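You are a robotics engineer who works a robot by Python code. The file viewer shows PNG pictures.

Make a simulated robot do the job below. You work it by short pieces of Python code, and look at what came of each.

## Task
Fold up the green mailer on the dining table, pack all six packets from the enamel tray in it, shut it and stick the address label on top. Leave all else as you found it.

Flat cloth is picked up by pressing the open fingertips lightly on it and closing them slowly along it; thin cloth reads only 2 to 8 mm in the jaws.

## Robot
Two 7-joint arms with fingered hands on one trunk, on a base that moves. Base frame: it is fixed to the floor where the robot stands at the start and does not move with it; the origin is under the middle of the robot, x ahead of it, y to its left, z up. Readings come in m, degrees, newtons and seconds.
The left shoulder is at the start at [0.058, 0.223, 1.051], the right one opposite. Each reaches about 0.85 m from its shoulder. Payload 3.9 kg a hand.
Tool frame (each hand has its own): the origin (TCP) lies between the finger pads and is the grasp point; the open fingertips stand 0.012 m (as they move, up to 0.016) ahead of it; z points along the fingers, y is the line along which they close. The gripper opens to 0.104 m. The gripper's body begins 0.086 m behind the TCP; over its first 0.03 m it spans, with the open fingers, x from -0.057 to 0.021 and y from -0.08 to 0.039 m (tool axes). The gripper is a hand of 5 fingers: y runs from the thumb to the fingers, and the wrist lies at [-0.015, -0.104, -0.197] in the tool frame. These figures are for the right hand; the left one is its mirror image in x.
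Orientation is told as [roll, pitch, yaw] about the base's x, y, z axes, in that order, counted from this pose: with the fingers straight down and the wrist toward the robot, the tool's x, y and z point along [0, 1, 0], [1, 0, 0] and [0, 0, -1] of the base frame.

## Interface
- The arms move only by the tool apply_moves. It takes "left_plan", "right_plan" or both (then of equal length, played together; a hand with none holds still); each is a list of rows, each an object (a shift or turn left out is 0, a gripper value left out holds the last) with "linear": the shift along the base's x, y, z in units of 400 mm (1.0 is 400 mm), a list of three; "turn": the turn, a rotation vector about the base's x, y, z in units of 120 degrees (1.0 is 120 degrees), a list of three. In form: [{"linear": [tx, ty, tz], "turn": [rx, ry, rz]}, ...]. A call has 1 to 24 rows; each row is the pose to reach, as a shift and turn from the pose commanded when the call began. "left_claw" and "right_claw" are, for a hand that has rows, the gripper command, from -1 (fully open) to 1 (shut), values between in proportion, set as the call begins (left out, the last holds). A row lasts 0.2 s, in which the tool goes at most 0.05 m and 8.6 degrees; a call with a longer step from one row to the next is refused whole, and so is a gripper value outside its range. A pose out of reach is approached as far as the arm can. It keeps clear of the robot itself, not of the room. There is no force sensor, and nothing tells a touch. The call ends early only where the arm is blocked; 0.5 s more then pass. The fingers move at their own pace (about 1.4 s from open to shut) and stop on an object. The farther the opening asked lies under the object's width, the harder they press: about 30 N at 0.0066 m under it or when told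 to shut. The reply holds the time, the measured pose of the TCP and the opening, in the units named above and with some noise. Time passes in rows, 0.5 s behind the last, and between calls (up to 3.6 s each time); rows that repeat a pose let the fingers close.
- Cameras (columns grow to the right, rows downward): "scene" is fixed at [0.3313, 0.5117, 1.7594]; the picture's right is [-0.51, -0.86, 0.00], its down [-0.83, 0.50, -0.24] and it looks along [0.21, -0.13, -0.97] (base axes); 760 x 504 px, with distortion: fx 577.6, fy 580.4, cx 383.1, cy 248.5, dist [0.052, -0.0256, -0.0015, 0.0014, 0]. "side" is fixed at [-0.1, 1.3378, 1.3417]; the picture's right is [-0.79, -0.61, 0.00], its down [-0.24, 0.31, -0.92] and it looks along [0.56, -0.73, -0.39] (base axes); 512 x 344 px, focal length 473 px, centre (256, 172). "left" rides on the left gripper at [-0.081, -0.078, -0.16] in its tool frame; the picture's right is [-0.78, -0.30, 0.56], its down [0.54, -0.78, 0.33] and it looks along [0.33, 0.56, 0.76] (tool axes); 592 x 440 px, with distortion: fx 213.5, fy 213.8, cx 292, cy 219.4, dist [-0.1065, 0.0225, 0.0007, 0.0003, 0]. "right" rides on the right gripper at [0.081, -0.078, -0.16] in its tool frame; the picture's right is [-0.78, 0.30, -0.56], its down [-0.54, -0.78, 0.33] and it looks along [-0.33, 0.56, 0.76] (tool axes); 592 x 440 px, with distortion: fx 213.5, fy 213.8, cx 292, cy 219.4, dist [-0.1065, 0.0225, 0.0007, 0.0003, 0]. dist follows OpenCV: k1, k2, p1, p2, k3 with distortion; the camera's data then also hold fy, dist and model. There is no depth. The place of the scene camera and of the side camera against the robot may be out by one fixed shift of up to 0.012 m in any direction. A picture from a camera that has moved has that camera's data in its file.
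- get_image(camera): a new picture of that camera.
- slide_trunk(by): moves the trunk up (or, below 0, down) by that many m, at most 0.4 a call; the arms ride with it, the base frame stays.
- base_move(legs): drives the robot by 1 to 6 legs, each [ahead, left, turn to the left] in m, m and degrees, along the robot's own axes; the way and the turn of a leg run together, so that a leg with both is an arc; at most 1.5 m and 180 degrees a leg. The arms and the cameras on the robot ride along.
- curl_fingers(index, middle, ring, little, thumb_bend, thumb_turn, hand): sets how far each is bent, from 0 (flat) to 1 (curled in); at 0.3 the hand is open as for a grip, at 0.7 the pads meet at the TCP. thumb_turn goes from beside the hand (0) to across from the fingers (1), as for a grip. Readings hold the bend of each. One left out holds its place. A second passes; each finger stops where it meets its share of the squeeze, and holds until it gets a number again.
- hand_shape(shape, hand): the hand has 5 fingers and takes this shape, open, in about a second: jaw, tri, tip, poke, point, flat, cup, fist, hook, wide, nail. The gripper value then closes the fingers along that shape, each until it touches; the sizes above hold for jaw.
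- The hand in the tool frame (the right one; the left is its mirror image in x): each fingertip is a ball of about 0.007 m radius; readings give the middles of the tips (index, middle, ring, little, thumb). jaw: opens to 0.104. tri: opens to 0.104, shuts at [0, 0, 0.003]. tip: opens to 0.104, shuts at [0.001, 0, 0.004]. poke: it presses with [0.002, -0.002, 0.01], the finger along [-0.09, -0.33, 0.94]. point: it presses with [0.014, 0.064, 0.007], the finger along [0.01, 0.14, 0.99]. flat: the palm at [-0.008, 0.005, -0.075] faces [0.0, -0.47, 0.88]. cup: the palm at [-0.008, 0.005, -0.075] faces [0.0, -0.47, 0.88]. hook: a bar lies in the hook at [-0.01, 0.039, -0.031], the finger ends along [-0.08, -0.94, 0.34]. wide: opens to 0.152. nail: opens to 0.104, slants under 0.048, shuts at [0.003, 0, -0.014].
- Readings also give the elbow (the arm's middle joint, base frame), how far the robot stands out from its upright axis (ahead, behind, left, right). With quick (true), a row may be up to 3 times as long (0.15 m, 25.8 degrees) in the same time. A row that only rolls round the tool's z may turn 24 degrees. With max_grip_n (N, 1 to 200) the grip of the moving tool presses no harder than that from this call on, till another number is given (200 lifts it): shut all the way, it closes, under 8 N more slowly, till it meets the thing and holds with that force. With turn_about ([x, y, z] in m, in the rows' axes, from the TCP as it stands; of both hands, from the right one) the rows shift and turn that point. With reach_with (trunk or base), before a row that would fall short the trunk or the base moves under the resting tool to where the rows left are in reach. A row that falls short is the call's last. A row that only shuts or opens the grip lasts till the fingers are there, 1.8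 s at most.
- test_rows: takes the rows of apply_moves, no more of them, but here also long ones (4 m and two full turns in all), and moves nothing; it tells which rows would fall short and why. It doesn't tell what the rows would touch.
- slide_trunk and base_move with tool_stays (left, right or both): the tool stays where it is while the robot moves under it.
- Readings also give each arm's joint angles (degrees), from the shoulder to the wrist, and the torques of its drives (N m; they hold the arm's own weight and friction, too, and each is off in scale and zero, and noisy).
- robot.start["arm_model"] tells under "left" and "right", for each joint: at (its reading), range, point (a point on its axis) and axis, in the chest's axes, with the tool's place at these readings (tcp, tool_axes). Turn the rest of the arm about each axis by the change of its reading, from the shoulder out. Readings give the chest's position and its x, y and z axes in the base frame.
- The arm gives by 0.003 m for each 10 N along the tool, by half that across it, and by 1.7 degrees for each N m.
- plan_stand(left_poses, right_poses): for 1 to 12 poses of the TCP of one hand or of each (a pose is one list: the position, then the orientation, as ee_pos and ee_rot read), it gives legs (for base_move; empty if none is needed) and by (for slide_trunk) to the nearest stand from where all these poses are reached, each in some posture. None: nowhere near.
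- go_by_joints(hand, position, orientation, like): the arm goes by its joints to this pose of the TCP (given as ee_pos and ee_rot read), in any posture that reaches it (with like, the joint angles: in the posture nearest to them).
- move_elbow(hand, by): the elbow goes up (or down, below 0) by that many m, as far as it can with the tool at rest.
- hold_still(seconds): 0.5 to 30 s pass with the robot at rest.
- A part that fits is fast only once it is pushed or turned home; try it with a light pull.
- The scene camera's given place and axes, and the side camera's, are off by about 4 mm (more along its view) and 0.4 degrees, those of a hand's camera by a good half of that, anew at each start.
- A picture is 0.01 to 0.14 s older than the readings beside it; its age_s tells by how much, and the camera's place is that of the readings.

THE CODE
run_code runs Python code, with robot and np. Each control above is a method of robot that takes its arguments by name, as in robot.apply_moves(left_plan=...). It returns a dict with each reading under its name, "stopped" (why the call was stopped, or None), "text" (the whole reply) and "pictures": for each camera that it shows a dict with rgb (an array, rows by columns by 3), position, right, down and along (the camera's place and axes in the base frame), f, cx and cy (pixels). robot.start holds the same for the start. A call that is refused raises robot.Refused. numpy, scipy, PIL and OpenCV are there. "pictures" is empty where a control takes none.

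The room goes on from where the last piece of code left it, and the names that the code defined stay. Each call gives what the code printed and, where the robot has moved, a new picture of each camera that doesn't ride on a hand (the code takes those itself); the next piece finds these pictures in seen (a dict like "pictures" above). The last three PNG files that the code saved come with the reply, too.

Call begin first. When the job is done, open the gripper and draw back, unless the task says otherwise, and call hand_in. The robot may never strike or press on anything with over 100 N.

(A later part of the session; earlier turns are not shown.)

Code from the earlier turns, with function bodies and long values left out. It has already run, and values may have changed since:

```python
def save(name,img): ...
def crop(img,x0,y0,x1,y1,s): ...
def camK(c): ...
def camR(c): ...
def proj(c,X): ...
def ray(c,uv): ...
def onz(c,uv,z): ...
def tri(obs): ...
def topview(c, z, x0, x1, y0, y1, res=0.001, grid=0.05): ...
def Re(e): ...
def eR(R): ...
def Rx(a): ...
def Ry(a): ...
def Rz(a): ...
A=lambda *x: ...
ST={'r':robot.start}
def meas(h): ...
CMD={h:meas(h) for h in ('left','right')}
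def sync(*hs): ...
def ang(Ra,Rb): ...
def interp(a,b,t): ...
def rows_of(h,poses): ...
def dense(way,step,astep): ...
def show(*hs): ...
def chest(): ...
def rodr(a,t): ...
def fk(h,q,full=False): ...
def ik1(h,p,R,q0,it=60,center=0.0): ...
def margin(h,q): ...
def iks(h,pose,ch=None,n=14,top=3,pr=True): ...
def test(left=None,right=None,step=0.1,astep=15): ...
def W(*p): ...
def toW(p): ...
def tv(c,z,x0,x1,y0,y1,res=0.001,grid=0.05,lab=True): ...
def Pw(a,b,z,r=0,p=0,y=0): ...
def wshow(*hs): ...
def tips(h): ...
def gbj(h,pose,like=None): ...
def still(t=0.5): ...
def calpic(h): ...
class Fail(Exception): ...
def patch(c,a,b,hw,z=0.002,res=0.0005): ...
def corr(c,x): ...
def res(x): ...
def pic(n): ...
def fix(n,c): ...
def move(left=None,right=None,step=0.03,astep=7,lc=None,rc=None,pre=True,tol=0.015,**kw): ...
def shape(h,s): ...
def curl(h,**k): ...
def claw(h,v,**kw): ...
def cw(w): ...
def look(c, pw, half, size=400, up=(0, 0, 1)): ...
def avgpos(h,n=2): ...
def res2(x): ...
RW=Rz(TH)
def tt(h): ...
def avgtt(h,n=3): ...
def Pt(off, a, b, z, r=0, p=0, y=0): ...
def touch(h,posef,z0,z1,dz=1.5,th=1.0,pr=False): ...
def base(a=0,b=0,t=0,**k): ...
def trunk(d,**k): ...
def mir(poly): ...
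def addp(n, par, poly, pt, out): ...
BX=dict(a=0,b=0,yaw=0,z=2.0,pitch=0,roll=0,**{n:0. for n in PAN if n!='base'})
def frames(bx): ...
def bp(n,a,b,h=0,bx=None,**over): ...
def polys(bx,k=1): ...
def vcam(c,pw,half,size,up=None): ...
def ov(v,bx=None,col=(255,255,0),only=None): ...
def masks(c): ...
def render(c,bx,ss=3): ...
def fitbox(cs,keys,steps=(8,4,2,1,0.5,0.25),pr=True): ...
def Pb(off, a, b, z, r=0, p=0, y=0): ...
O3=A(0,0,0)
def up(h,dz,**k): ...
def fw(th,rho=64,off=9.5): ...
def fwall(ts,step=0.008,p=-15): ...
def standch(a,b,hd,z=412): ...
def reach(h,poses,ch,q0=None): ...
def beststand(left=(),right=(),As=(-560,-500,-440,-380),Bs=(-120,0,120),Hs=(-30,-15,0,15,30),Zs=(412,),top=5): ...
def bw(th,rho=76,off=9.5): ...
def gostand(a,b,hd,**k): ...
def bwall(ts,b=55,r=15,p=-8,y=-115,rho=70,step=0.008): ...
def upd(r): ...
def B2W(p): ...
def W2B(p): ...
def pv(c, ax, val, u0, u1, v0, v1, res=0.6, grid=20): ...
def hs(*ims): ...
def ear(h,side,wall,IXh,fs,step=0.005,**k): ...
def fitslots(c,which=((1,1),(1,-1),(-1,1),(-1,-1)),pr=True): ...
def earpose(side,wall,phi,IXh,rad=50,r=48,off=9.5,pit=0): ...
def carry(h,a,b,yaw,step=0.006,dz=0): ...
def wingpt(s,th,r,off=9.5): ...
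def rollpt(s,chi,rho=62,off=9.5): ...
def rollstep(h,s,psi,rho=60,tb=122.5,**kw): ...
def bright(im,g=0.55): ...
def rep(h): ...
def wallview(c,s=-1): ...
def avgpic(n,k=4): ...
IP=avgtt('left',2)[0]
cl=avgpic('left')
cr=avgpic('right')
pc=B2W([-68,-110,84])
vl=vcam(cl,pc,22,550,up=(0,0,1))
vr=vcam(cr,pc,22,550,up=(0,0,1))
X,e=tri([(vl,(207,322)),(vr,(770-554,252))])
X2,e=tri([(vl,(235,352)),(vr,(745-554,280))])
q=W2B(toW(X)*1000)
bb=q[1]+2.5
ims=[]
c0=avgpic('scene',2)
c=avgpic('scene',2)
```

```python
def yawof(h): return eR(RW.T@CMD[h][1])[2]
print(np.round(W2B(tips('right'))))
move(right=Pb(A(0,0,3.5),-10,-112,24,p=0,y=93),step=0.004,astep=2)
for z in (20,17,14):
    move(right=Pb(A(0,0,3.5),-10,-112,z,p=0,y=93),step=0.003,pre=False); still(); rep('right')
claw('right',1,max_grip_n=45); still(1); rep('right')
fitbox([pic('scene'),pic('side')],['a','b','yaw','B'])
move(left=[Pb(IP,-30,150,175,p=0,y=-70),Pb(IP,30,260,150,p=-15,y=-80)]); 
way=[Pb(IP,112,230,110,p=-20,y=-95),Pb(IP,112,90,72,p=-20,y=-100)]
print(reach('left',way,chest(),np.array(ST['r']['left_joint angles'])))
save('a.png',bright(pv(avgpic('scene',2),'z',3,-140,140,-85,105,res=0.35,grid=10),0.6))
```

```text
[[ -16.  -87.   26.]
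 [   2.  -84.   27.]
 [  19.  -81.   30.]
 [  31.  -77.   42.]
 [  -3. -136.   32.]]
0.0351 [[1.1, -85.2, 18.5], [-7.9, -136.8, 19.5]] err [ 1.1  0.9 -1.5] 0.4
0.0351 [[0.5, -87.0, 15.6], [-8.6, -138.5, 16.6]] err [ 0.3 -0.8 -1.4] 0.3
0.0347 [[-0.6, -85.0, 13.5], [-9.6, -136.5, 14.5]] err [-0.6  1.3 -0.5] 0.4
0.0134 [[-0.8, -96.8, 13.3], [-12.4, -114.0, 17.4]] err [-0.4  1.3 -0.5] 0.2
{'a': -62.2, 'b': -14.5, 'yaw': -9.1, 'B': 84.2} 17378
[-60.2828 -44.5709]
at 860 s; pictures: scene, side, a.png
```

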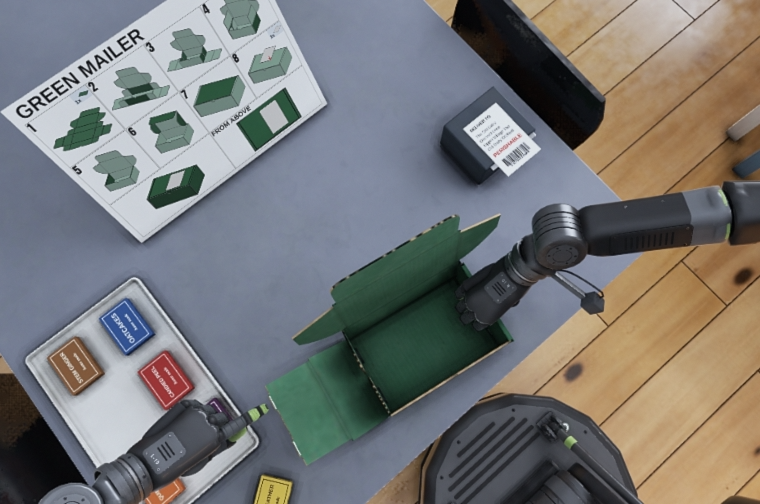

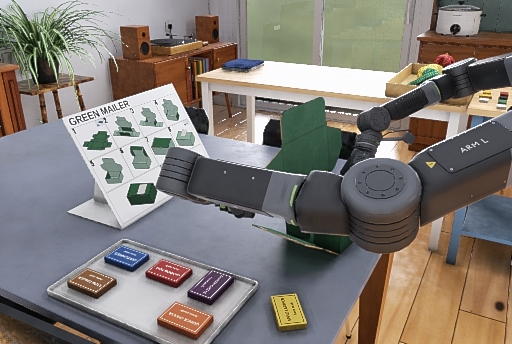

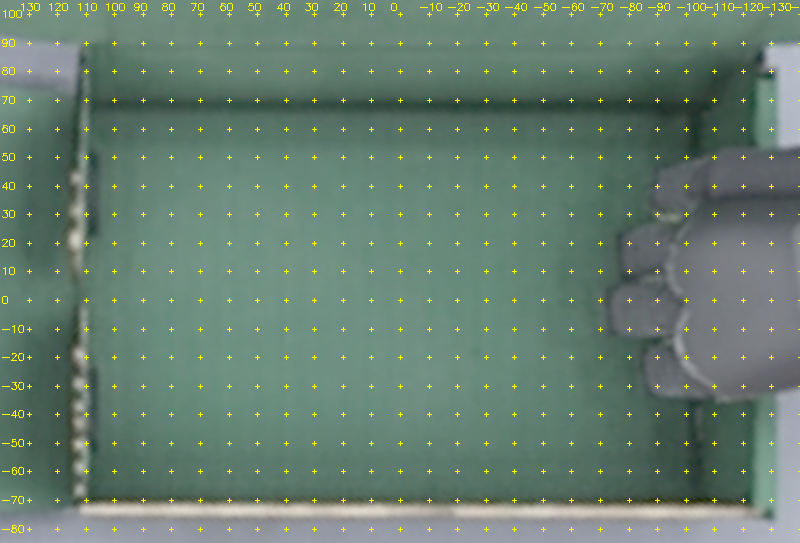

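```python
move(left=Pw(-60,330,170,y=-70,p=-10))
carry('right',-95,-15,2); fitbox([pic('scene'),pic('side')],['a','b','yaw','B'])
way=[Pb(IP,60,270,140,p=-10,y=-80),Pb(IP,108,220,100,p=-15,y=-88),Pb(IP,108,92,66,p=-15,y=-92)]
print(reach('left',way,chest(),np.array(ST['r']['left_joint angles'])))
move(left=way,step=0.02)
move(left=Pb(IP,77,92,66,p=-15,y=-92),step=0.003); still(2); rep('right')
c=avgpic('scene',2); BX['B']=92; fitbox([c,pic('side')],['a','b','yaw','B'])
claw('right',cw(36),max_grip_n=30); still(1.5); c2=avgpic('scene',2)
save('a.png',hs(bright(pv(c,'z',3,-140,-40,-85,105,res=0.35,grid=10),0.6),bright(pv(c2,'z',3,-140,140,-85,105,res=0.35,grid=10),0.6)))
```

```text
{'a': -88, 'b': -14.2, 'yaw': -0.6, 'B': 84.2} 18898
[38.2425 31.0966 37.0218]
0.0117 [[-0.6, -101.7, 13.8], [-9.5, -120.7, 16.2]] err [ 1.3  0.3 -1.1] 0.4
{'a': -95.0, 'b': -15.0, 'yaw': 2.2, 'B': 84.2} 18409
at 876 s; pictures: scene, side, a.png
```

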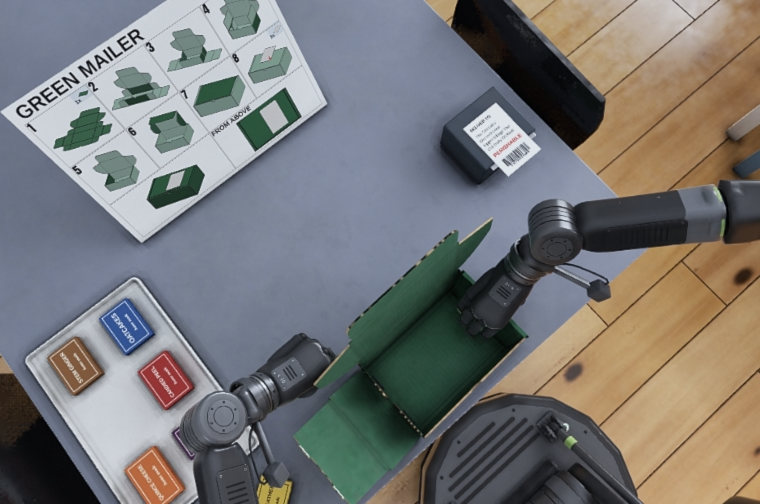

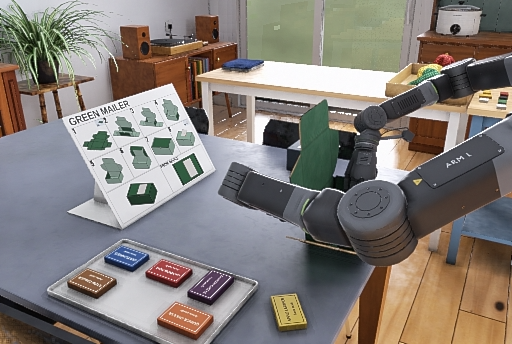

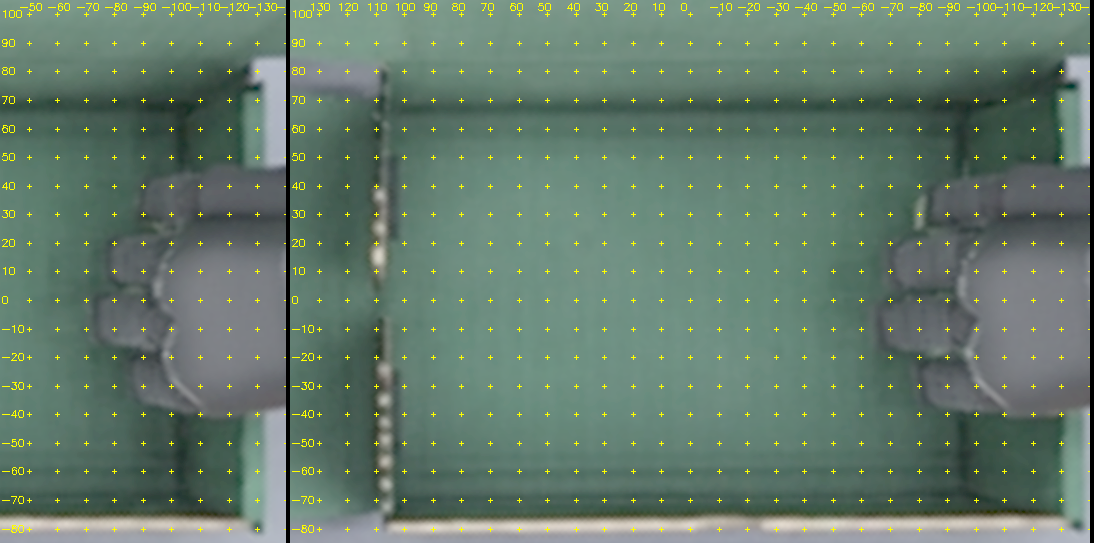

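```python
move(left=[Pb(IP,105,92,66,p=-15,y=-92),Pb(IP,105,220,100,p=-15,y=-88),Pb(IP,50,260,150,p=-5,y=-85)],step=0.02)
curl('left',index=0.02); IXL=avgtt('left',2)[0]
fitbox([pic('scene'),pic('side')],['a','b','yaw','B'])
move(left=[Pb(IXL,32,200,140,y=-80),Pb(IXL,32,100,105,y=-80)],step=0.02)
for z in (88,82,77,73):
    move(left=Pb(IXL,32,100,z,y=-80),step=0.003,pre=False); still(); print(z,np.round(tt('left')[0]),np.round((meas('left')[0]-CMD['left'][0])*1000,1))
c=avgpic('scene',2); BX['B']=90; fitbox([c,pic('side')],['a','b','yaw','B'])
save('a.png',hs(bright(pv(c,'z',82,-140,140,-85,105,res=0.4,grid=10),0.6),bright(pv(pic('left'),'b',110,-80,100,-10,130,res=0.3,grid=10),0.7)))
```

```text
{'a': -95.0, 'b': -20.0, 'yaw': 2.8, 'B': 84.2} 18755
88 [-11.  93. -22.] [0.2 1.8 1.7]
82 [-11.  93. -22.] [0.4 1.2 0.6]
77 [-11.  93. -22.] [0.8 0.7 1.1]
73 [-11.  93. -22.] [-0.6 -0.3  0.5]
{'a': -93.5, 'b': -19.2, 'yaw': 3.1, 'B': 84.8} 19524
at 891 s; pictures: scene, side, a.png
```

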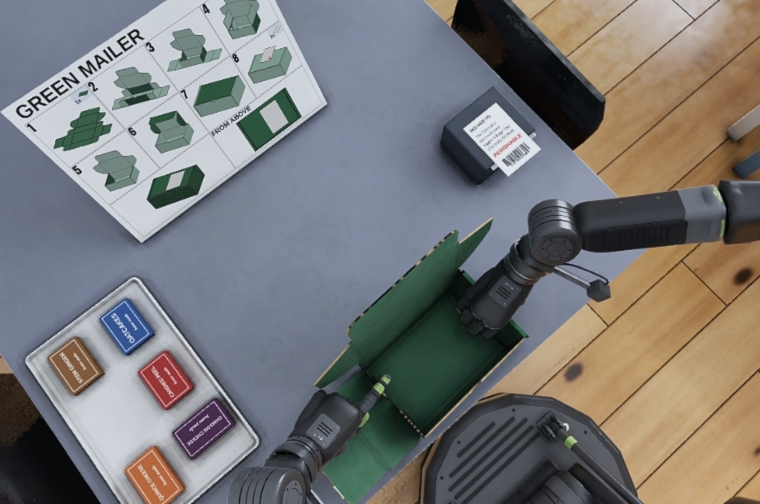

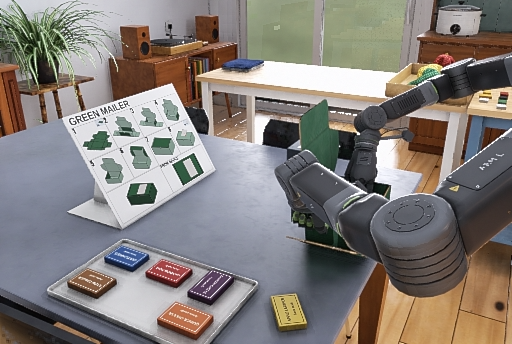

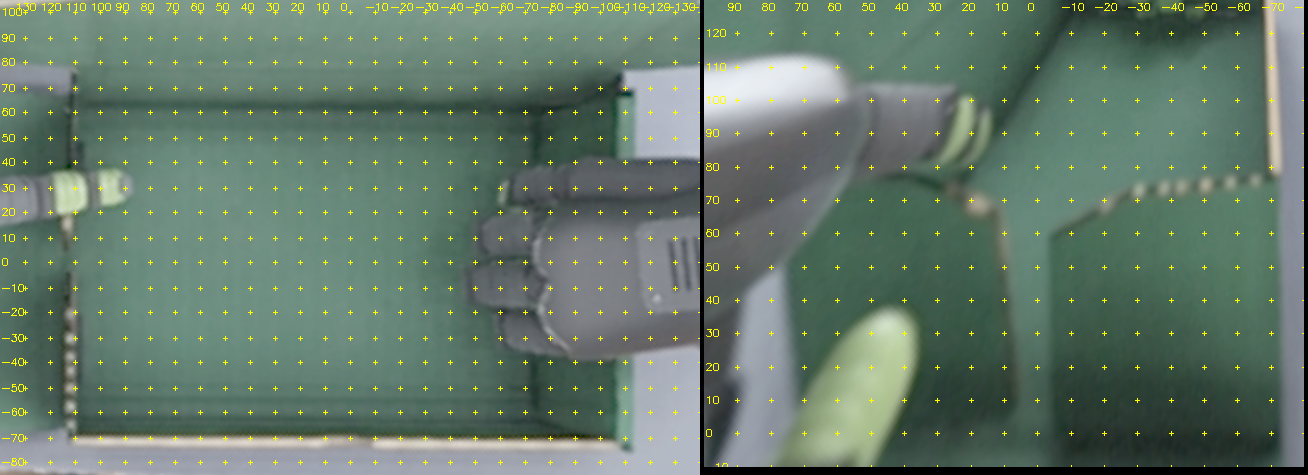

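```python
for z in (69,66,63):
    move(left=Pb(IXL,32,100,z,y=-80),step=0.003,pre=False); still(); print(z,np.round(tt('left')[0]),np.round((meas('left')[0]-CMD['left'][0])*1000,1))
c=avgpic('scene',2); BX['B']=90; fitbox([c,pic('side')],['a','b','yaw','B'])
i1=bright(pv(c,'z',82,-140,140,-85,105,res=0.4,grid=10),0.6)
if BX['B']>88:
    move(right=Pb(A(0,0,3.5),-8,-110,20,p=0,y=97),step=0.003,astep=2); claw('right',1,max_grip_n=45); still(2); rep('right')
    c1=avgpic('scene',2); claw('right',cw(36),max_grip_n=30); still(1.5); c2=avgpic('scene',2)
    save('a.png',hs(i1,bright(pv(c1,'z',3,-140,-40,-85,105,res=0.4,grid=10),0.6),bright(pv(c2,'z',3,-140,-40,-85,105,res=0.4,grid=10),0.6)))
else: save('a.png',i1)
```

```text
69 [-11.  93. -22.] [0.5 0.1 1.2]
66 [-11.  93. -22.] [0.8 1.7 1.7]
63 [-11.  95. -23.] [ 0.3  0.4 -0. ]
{'a': -93.5, 'b': -19.2, 'yaw': 3.1, 'B': 84.8} 19341
at 894 s; pictures: scene, side, a.png
```

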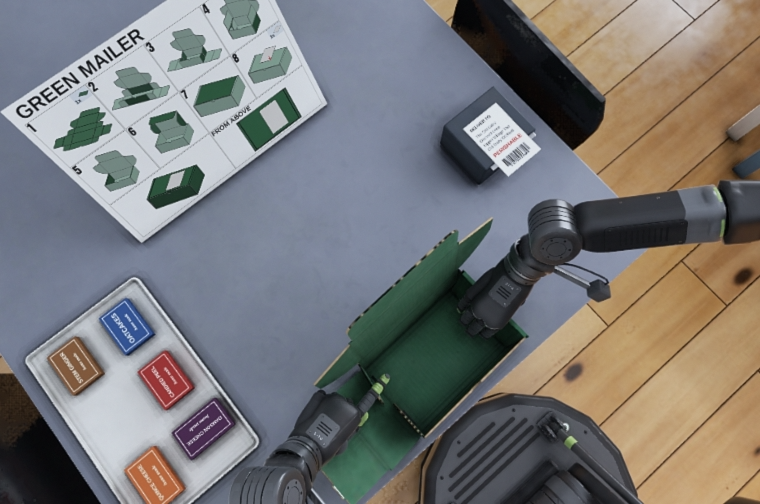

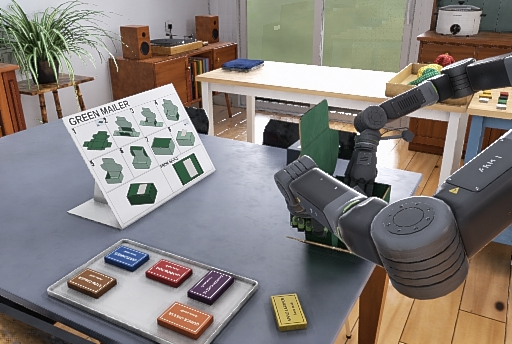

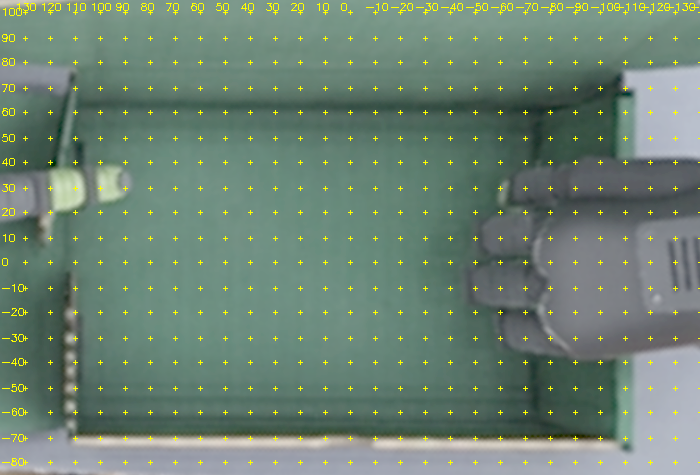

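```python
move(left=[Pb(IXL,32,100,95,y=-80),Pb(IXL,25,150,100,y=-80),Pb(IXL,22,150,58,y=-80)],step=0.015)
move(left=Pb(IXL,22,112,55,y=-80),step=0.004); still()
move(left=[Pb(IXL,22,150,60,y=-80),Pb(IXL,22,230,150,y=-80),Pb(IXL,120,220,160,y=-88,p=-10),Pb(IXL,118,80,160,y=-92,p=-10)],step=0.02)
for a in (92,80,70):
    move(left=Pb(IXL,a,80,160,y=-92,p=-10),step=0.003); still()
    c=avgpic('scene',2); fitbox([c,pic('side')],['a','b','yaw','B','lid'])
save('a.png',bright(pv(c,'z',82,-140,140,-85,105,res=0.4,grid=10),0.6))
```

```text
{'a': -96.5, 'b': -20.0, 'yaw': 2.5, 'B': 86.0, 'lid': 0.8} 18388
{'a': -100.0, 'b': -21.5, 'yaw': 2.9, 'B': 86.2, 'lid': 4.8} 18644
{'a': -105.2, 'b': -25.0, 'yaw': 6.0, 'B': 87.5, 'lid': 3.8} 18193
at 911 s; pictures: scene, side, a.png
```

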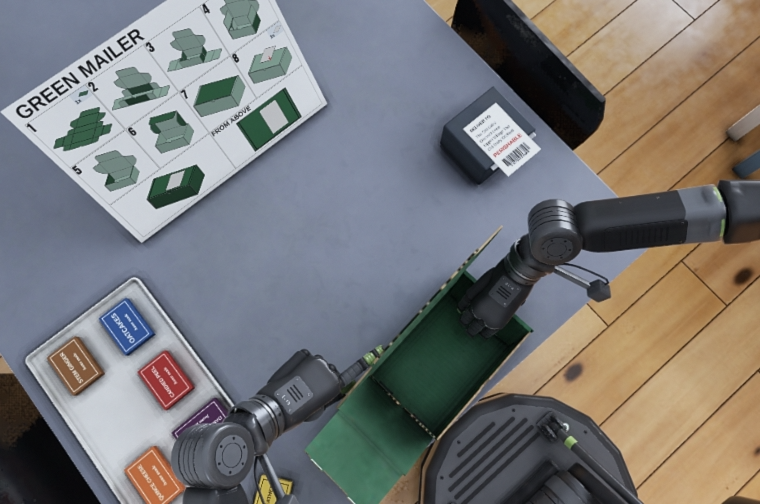

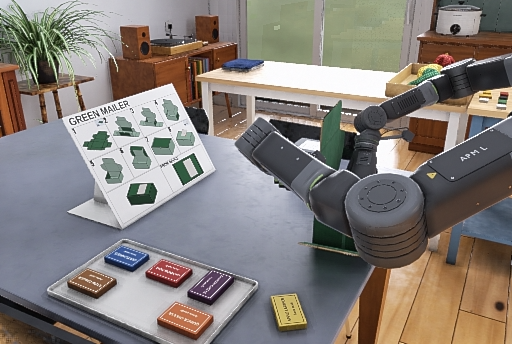

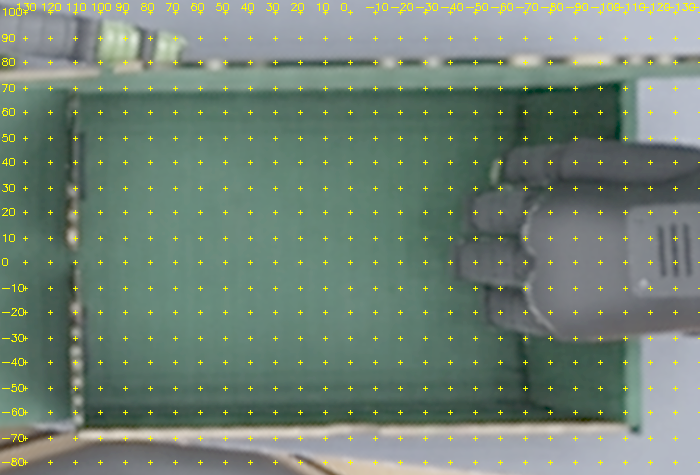

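```python
BX['a']+=2
move(right=Pb(A(0,0,3.5),-8,-109,20,p=0,y=94),step=0.003,astep=2); claw('right',1,max_grip_n=45); still(2); rep('right')
c1=avgpic('scene',2); claw('right',cw(36),max_grip_n=30); still(1.5); c2=avgpic('scene',2)
save('a.png',hs(bright(pv(c1,'z',3,-140,140,-85,105,res=0.4,grid=10),0.6),bright(pv(c2,'z',3,-140,-40,-85,105,res=0.4,grid=10),0.6)))
```

```text
0.0049 [[1.1, -102.1, 17.7], [-7.8, -120.6, 20.3]] err [-0.  -0.2 -1.5] 0.5
at 918 s; pictures: scene, side, a.png
```

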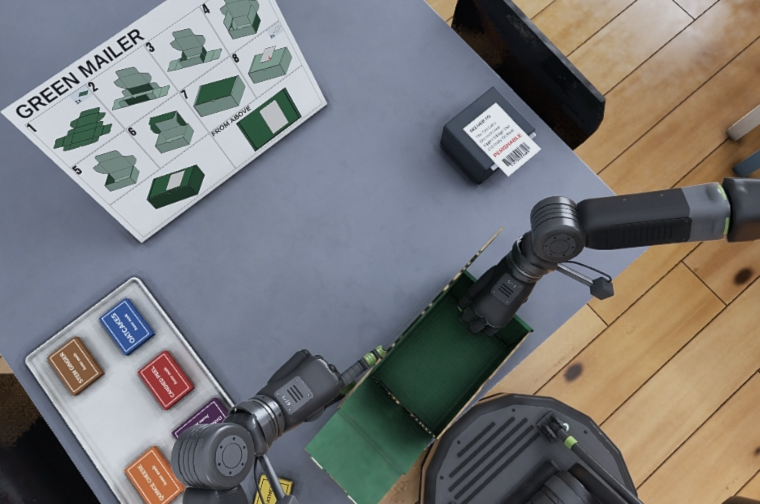

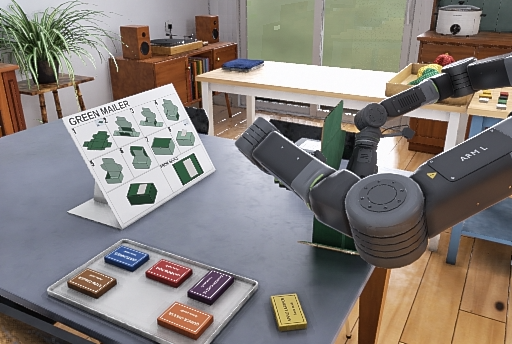

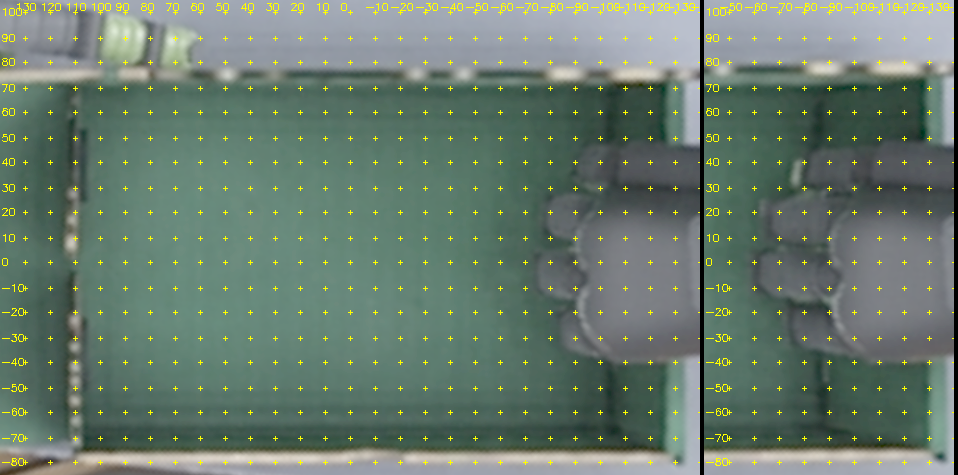

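```python
claw('right',1,max_grip_n=40); still(1); rep('right')
move(left=[Pb(IXL,115,80,160,y=-92,p=-10),Pb(IXL,115,225,160,y=-88,p=-10),Pb(IXL,0,260,200,y=-70,p=-5)],step=0.02)
shape('left','point'); still(1); IP=avgtt('left',2)[0]
c=avgpic('scene',2); fitbox([c,pic('side')],['a','b','yaw','B','lid'])
move(left=[Pb(IP,-50,100,180,p=5,y=-55),Pb(IP,-60,-20,160,p=15,y=-40),Pb(IP,-54,-104,130,p=20,y=-35),Pb(IP,-54,-104,103,p=20,y=-35)],step=0.02); still()
cl=avgpic('left',2); cr=avgpic('right',2); pc=B2W([-62,-108,84])
vl=vcam(cl,pc,25,450,up=(0,0,1)); vr=vcam(cr,pc,25,450,up=(0,0,1))
save('a.png',hs(bright(vl['rgb'],0.8),bright(vr['rgb'],0.8),bright(pv(c,'z',82,-140,140,-85,105,res=0.42,grid=10),0.6)))
```

```text
0.0111 [[2.2, -96.6, 19.3], [-7.2, -115.8, 22.4]] err [-0.1 -0.1 -1.5] 0.4
{'a': -97.2, 'b': -20.2, 'yaw': 5.1, 'B': 87.5, 'lid': 5.8} 17463
at 934 s; pictures: scene, side, a.png
```

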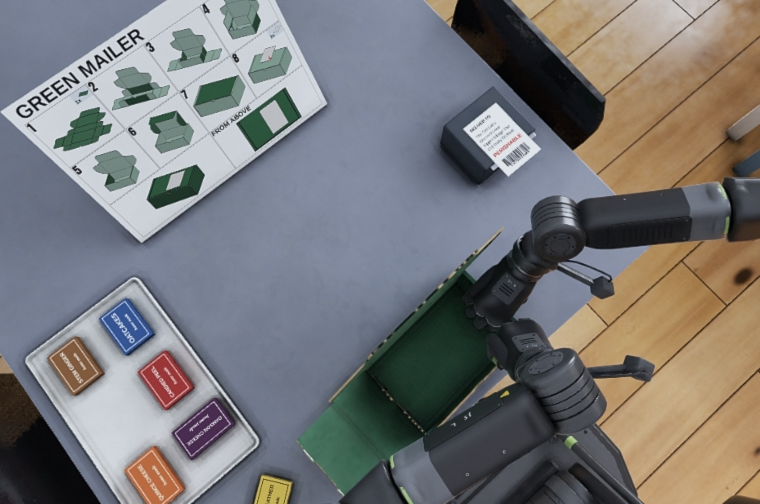

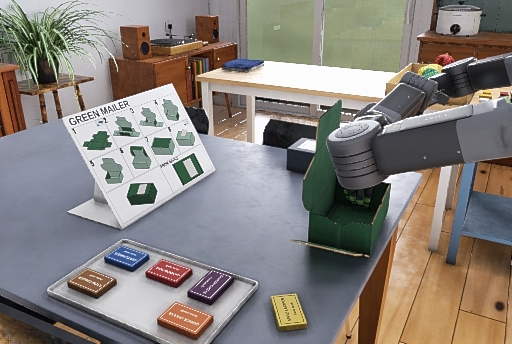

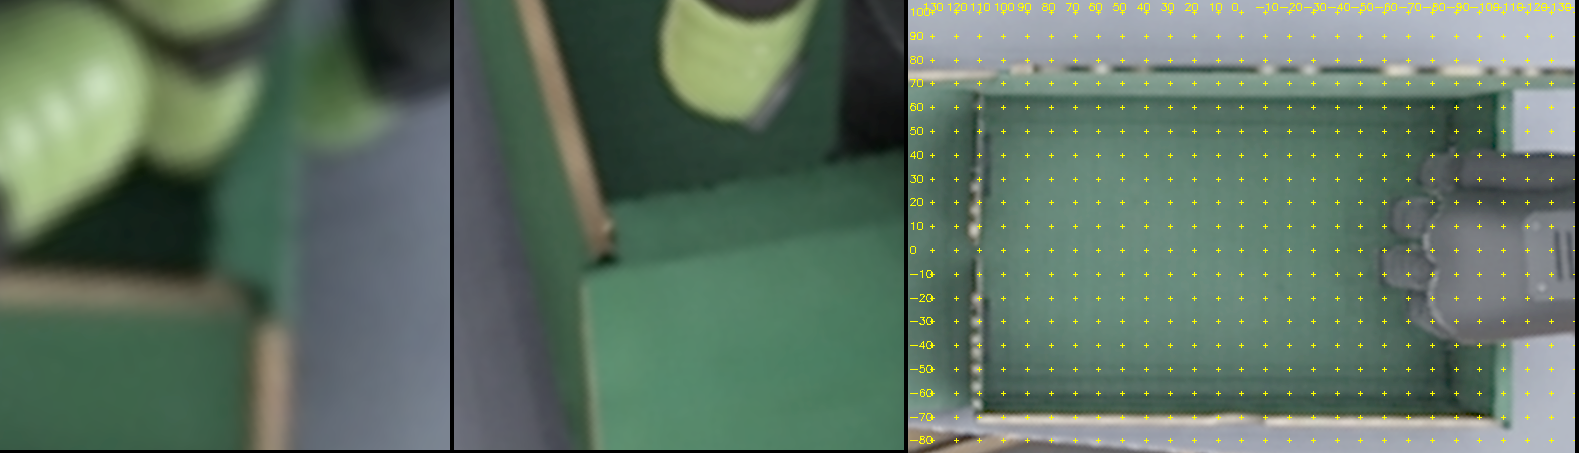

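```python
X,e=tri([(vl,(240,292)),(vr,(603-454,250))]); q=W2B(toW(X)*1000); print(q,e); bb=q[1]+2.0
ims=[]
for z,db in ((96,0),(92,0),(87,1),(82,2),(76,3)):
    move(left=Pb(IP,-54,bb+db,z,p=20,y=-35),step=0.003,tol=0.03); still(); print(z,np.round(W2B(tips('left')[0]),1),np.round((meas('left')[0]-CMD['left'][0])*1000,1),ST['r']['right_width'])
    if z in (96,76): ims.append(bright(look(avgpic('right',2),pc,25,400),0.8))
c1=avgpic('scene',2)
claw('right',cw(36),max_grip_n=30); still(1.5); c2=avgpic('scene',2); print(np.round(W2B(tips('left')[0]),1))
ims.append(bright(look(avgpic('right',2),pc,25,400),0.8))
save('a.png',hs(*ims,bright(look(avgpic('side',2),B2W([-20,-100,40]),90,400),0.6)))
save('b.png',hs(bright(pv(c1,'z',3,-140,-40,-85,105,res=0.4,grid=10),0.6),bright(pv(c2,'z',3,-140,-40,-85,105,res=0.4,grid=10),0.6)))
```

```text
[ -70.7579 -110.0933   84.9195] [array([0.7, 3.3]), array([ 2.7, -2. ])]
96 [ -53.6 -107.7   96.4] [0.5 0.6 0.7] 0.0111
92 [ -55.2 -108.    93.5] [-0.4 -1.2  1.6] 0.0111
87 [ -52.9 -107.4   92.3] [ 1.8 -1.1  4.3] 0.0065
82 [ -54.2 -108.8   92.5] [ 1.5 -2.5  9.4] 0.004
76 [ -52.7 -109.8   92. ] [ 1.8 -3.3 12.8] 0.0035
[ -53.4 -110.    92.2]
at 945 s; pictures: scene, side, a.png, b.png
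```

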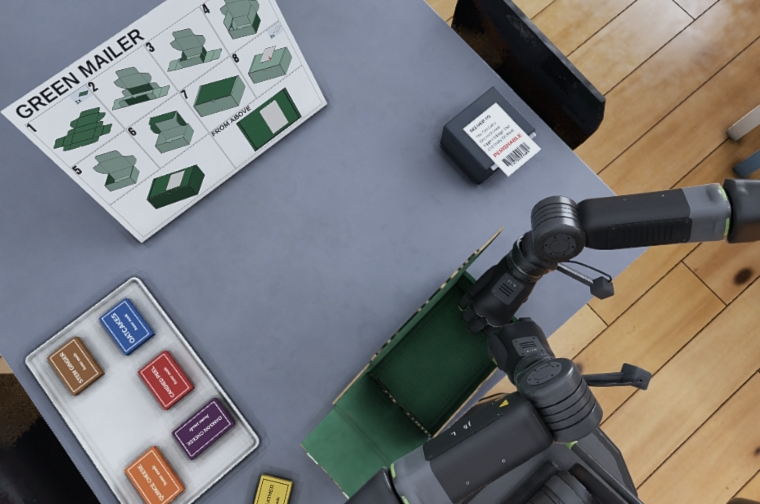

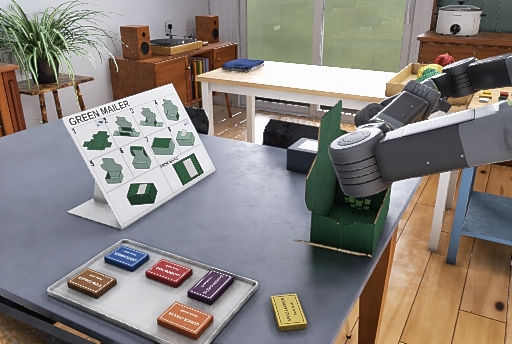

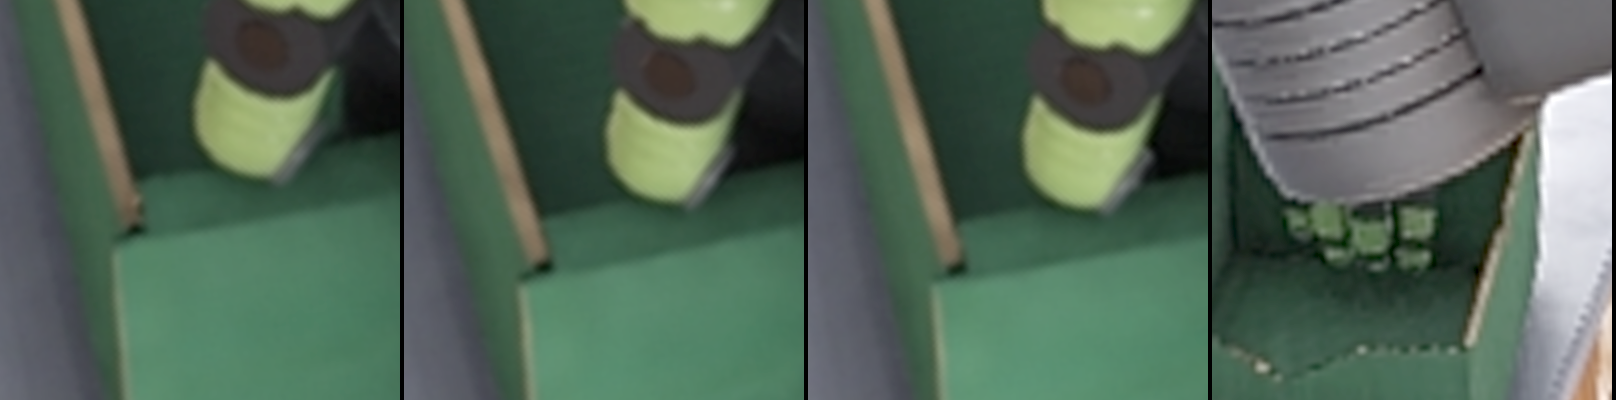

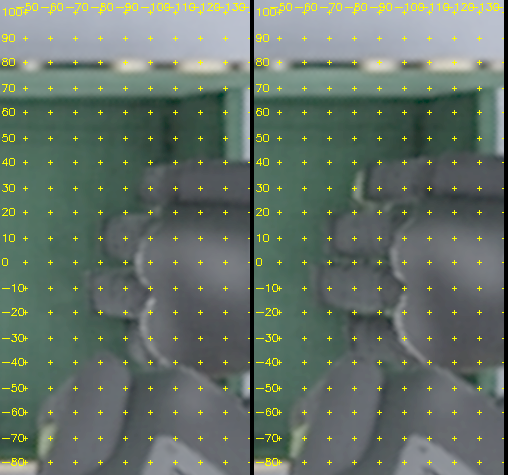

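```python
move(left=Pb(IP,-54,bb,90,p=20,y=-35),step=0.004,tol=0.03); move(left=Pb(IP,-54,bb,115,p=20,y=-35),step=0.005); move(left=[Pb(IP,-60,0,160,p=10,y=-45),Pb(IP,-60,200,190,p=0,y=-55)]); still(2)
c1=avgpic('scene',2)
up('right',110,step=0.012); move(right=Pb(O3,-40,-260,135,y=70,p=-10)); still(2)
c=avgpic('scene',3); fitbox([c,pic('side')],['a','b','yaw'])
save('a.png',hs(bright(pv(c1,'z',3,-140,-40,-85,105,res=0.4,grid=10),0.6),bright(pv(c,'z',3,-140,140,-85,105,res=0.4,grid=10),0.6),bright(look(avgpic('side',2),B2W([0,-50,40]),110,470),0.6)))
```

```text
{'a': -97.8, 'b': -25.2, 'yaw': 5.5} 17092
at 959 s; pictures: scene, side, a.png
```

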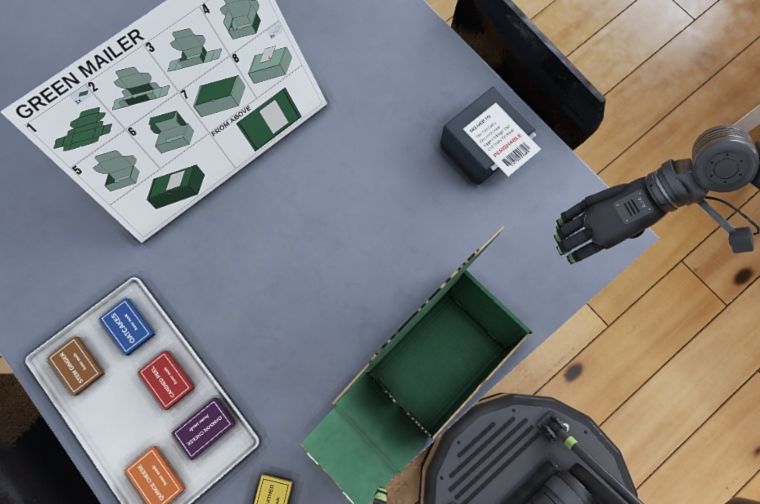

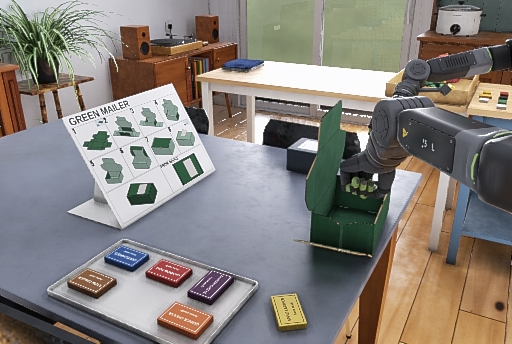

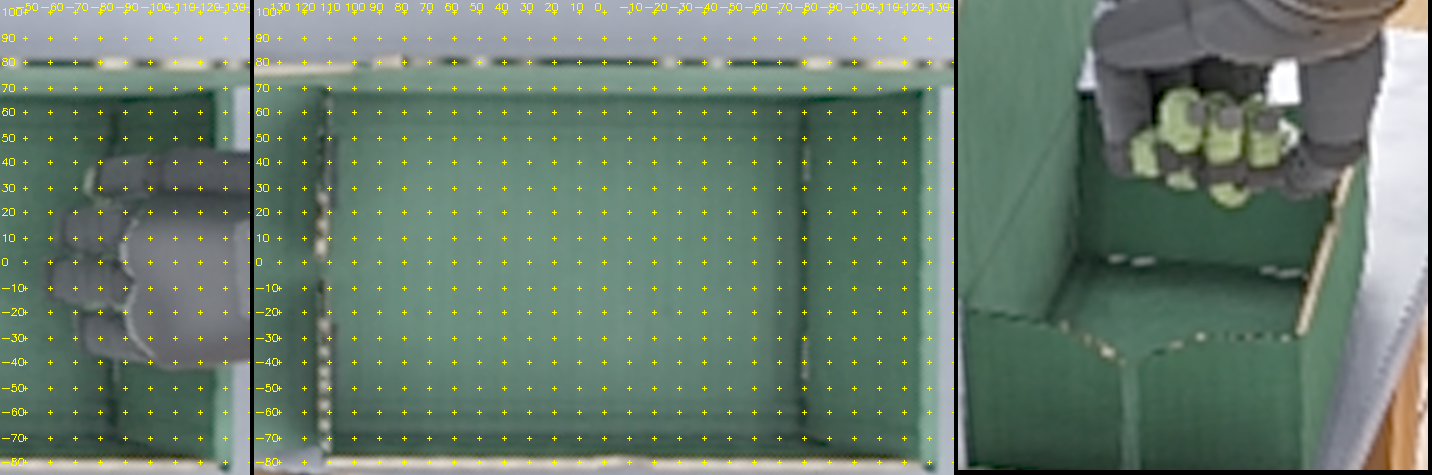

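```python
CAMOFF={'right':A(81,-78,-160),'left':A(-81,-78,-160)}
move(right=Pb(O3,-60,-300,135,y=40,p=-15)); shape('right','flat')
ps=Pb(CAMOFF['right'],-165,-112,100,p=-42,y=-8); print(np.round(W2B(toW(ps[0])*1000)),reach('right',[ps],chest(),np.array(ST['r']['right_joint angles'])))
move(right=[Pb(CAMOFF['right'],-190,-190,170,p=-35,y=0),Pb(CAMOFF['right'],-170,-150,105,p=-42,y=-8),ps],step=0.02); still()
cr=avgpic('right')
save('a.png',hs(bright(pv(cr,'a',-69,-130,-80,60,110,res=0.1,grid=10),0.7),bright(pv(cr,'a',69,-135,-75,55,115,res=0.12,grid=10),0.7)))
```

```text
[ -13. -215.   33.] [24.3803]
at 969 s; pictures: scene, side, a.png
```

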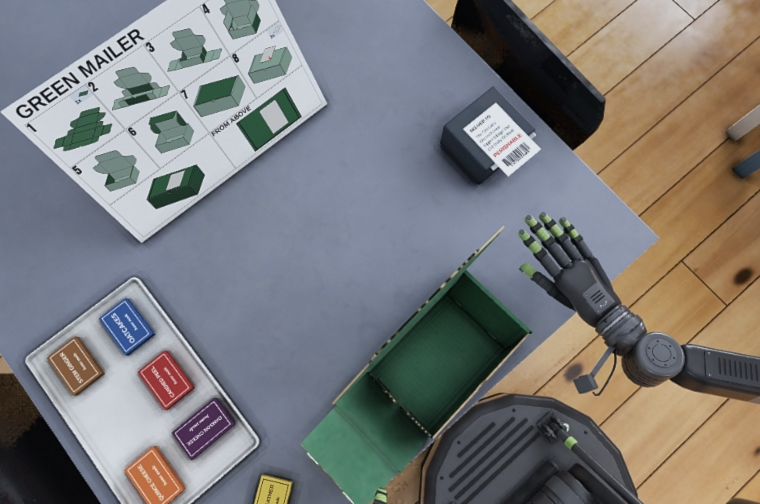

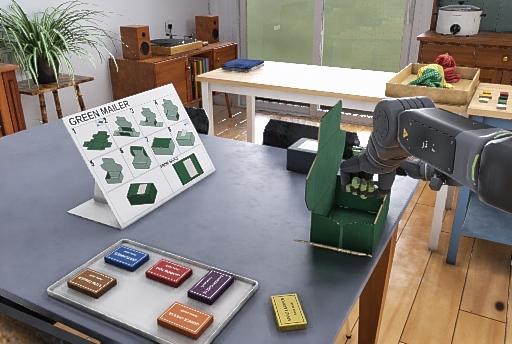

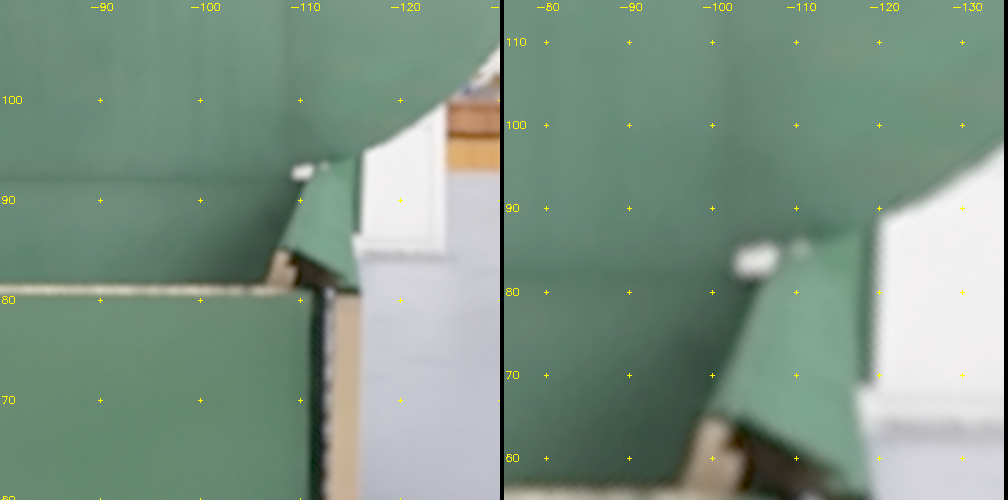

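```python
def prof(s=-1,cam='right',k=3):
    c=avgpic(cam,k); lo,hi=(-126,-96) if s<0 else (96,126)
    return bright(pv(c,'a',-69,lo,hi,68,98,res=0.1,grid=10),0.7)
ims=[prof()]
move(left=[Pb(IP,-50,100,180,p=5,y=-55),Pb(IP,-45,-20,160,p=15,y=-45),Pb(IP,-30,-107,130,p=20,y=-45),Pb(IP,-30,-107,100,p=20,y=-45)],step=0.02); still()
for z,db in ((94,0),(89,0),(83,1),(75,2)):
    move(left=Pb(IP,-30,-107+db,z,p=20,y=-45),step=0.003,tol=0.03); still(); print(z,np.round(W2B(tips('left')[0]),1),np.round((meas('left')[0]-CMD['left'][0])*1000,1))
    ims.append(prof())
save('a.png',hs(*ims))
```

```text
94 [ -29.4 -104.8   96.2] [0.7 1.2 1.2]
89 [ -29.4 -104.3   93.8] [1.9 1.2 4.5]
83 [ -29.3 -105.    93.4] [ 1.3 -0.3  7.6]
75 [ -28.9 -117.    91.5] [ 0.5 -4.4 12. ]
at 980 s; pictures: scene, side, a.png
```

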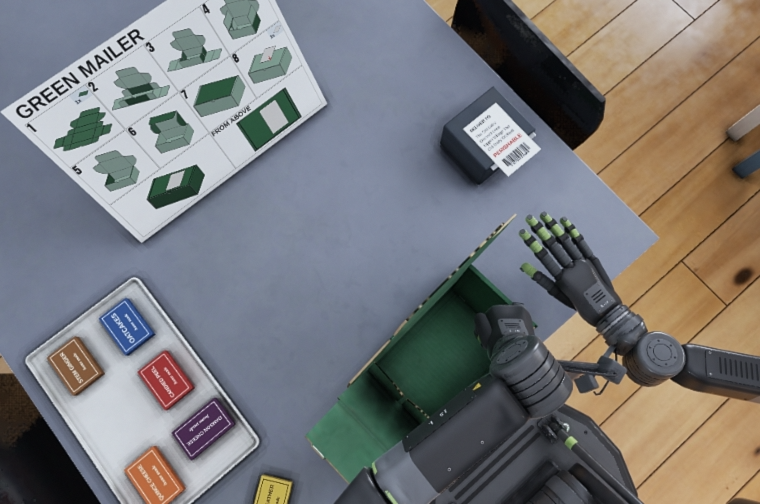

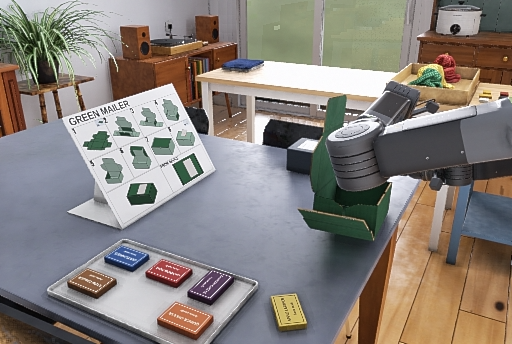

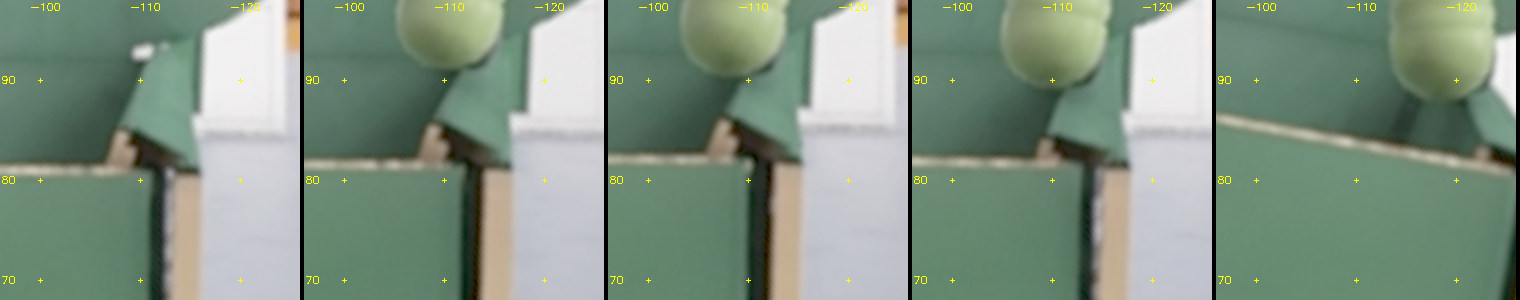

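```python
move(left=Pb(IP,-30,-100,88,p=20,y=-45),step=0.002,tol=0.03); still()
move(left=Pb(IP,-30,-96,97,p=20,y=-45),step=0.002,tol=0.03); still(); i1=prof()
move(left=Pb(IP,-30,-96,125,p=20,y=-45),step=0.005); still(); print(np.round(tt('left')[0]))
fitbox([pic('scene'),pic('side')],['a','b','yaw'])
save('a.png',hs(i1,prof(),bright(look(pic('side'),B2W([0,-50,40]),110,300),0.6)))
```

```text
[-14.  62.   0.]
{'a': -97.2, 'b': -25.2, 'yaw': 5.5} 19103
at 987 s; pictures: scene, side, a.png
```

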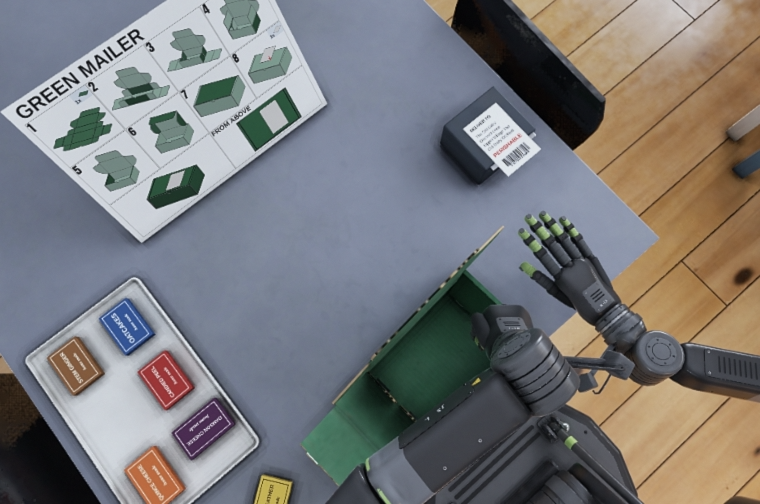

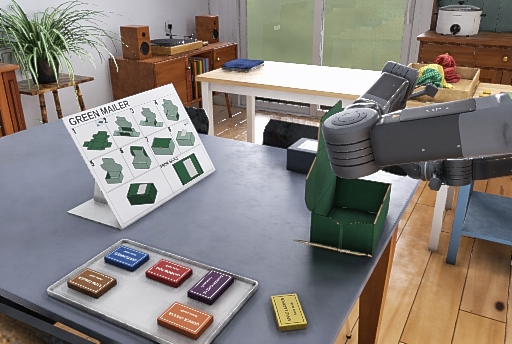

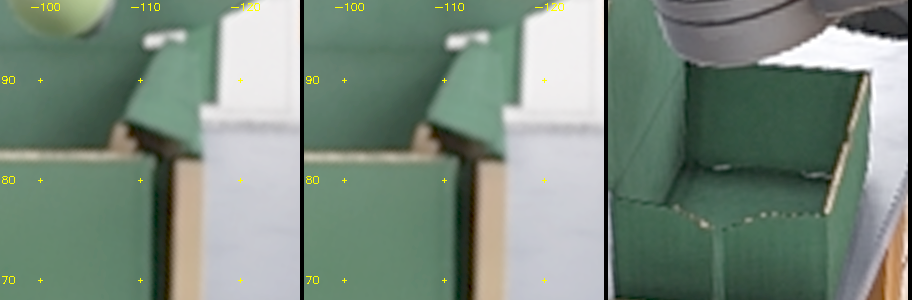

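```python
move(left=[Pb(IP,-60,0,165,p=10,y=-45),Pb(IP,-60,160,190,p=0,y=-55)])
move(right=[Pb(CAMOFF['right'],-170,-170,130,p=-40,y=-5),Pb(O3,-60,-300,135,y=40,p=-15)]); shape('right','jaw'); claw('right',cw(66))
move(right=[Pb(O3,-20,-220,140,y=80,p=-5),Pb(A(0,0,3.5),-6,-100,130,p=0,y=93)]); move(right=Pb(A(0,0,3.5),-6,-102,30,p=0,y=93),step=0.012)
move(right=Pb(A(0,0,3.5),-6,-109,24,p=0,y=93),rc=cw(30),step=0.003); claw('right',1,max_grip_n=35); still(1); rep('right')
fitbox([pic('scene'),pic('side')],['a','b','yaw'])
move(left=[Pb(IP,-50,100,180,p=5,y=-55),Pb(IP,-60,-20,160,p=15,y=-40),Pb(IP,-54,-106,130,p=20,y=-35),Pb(IP,-54,-106,101,p=20,y=-35)],step=0.02); still()
cl=avgpic('left',2); cr=avgpic('right',2); pc=B2W([-62,-108,84])
vl=vcam(cl,pc,25,400,up=(0,0,1)); vr=vcam(cr,pc,25,400,up=(0,0,1))
save('a.png',hs(bright(vl['rgb'],0.8),bright(vr['rgb'],0.8)))
```

```text
Traceback (most recent call last):
  File "code101", line 4, in <module>
    move(right=[Pb(O3,-20,-220,140,y=80,p=-5),Pb(A(0,0,3.5),-6,-100,130,p=0,y=93)]); move(right=Pb(A(0,0,3.5),-6,-102,30,p=0,y=93),step=0.012)
                                                                                     ~~~~^^^^^^^^^^^^^^^^^^^^^^^^^^^^^^^^^^^^^^^^^^^^^^^^^^^^^
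  File "code14", line 18, in move
    raise Fail('PRETEST n=%d: '%len(idx)+'\n'.join(l for l in t.split('\n') if 'fingertips at' not in l))
Fail: PRETEST n=9: right hand would fall short: row 3, 4, 5, 6, 7, 8, 9 (row 3: joint 1, 2 at its end (1 is at the shoulder); short by 0.009 m and 0.0 degrees; another posture of the arm reaches the last pose; with reach_with the robot looks for a place from which the rows are in reach)
at 999 s; pictures: scene, side
```

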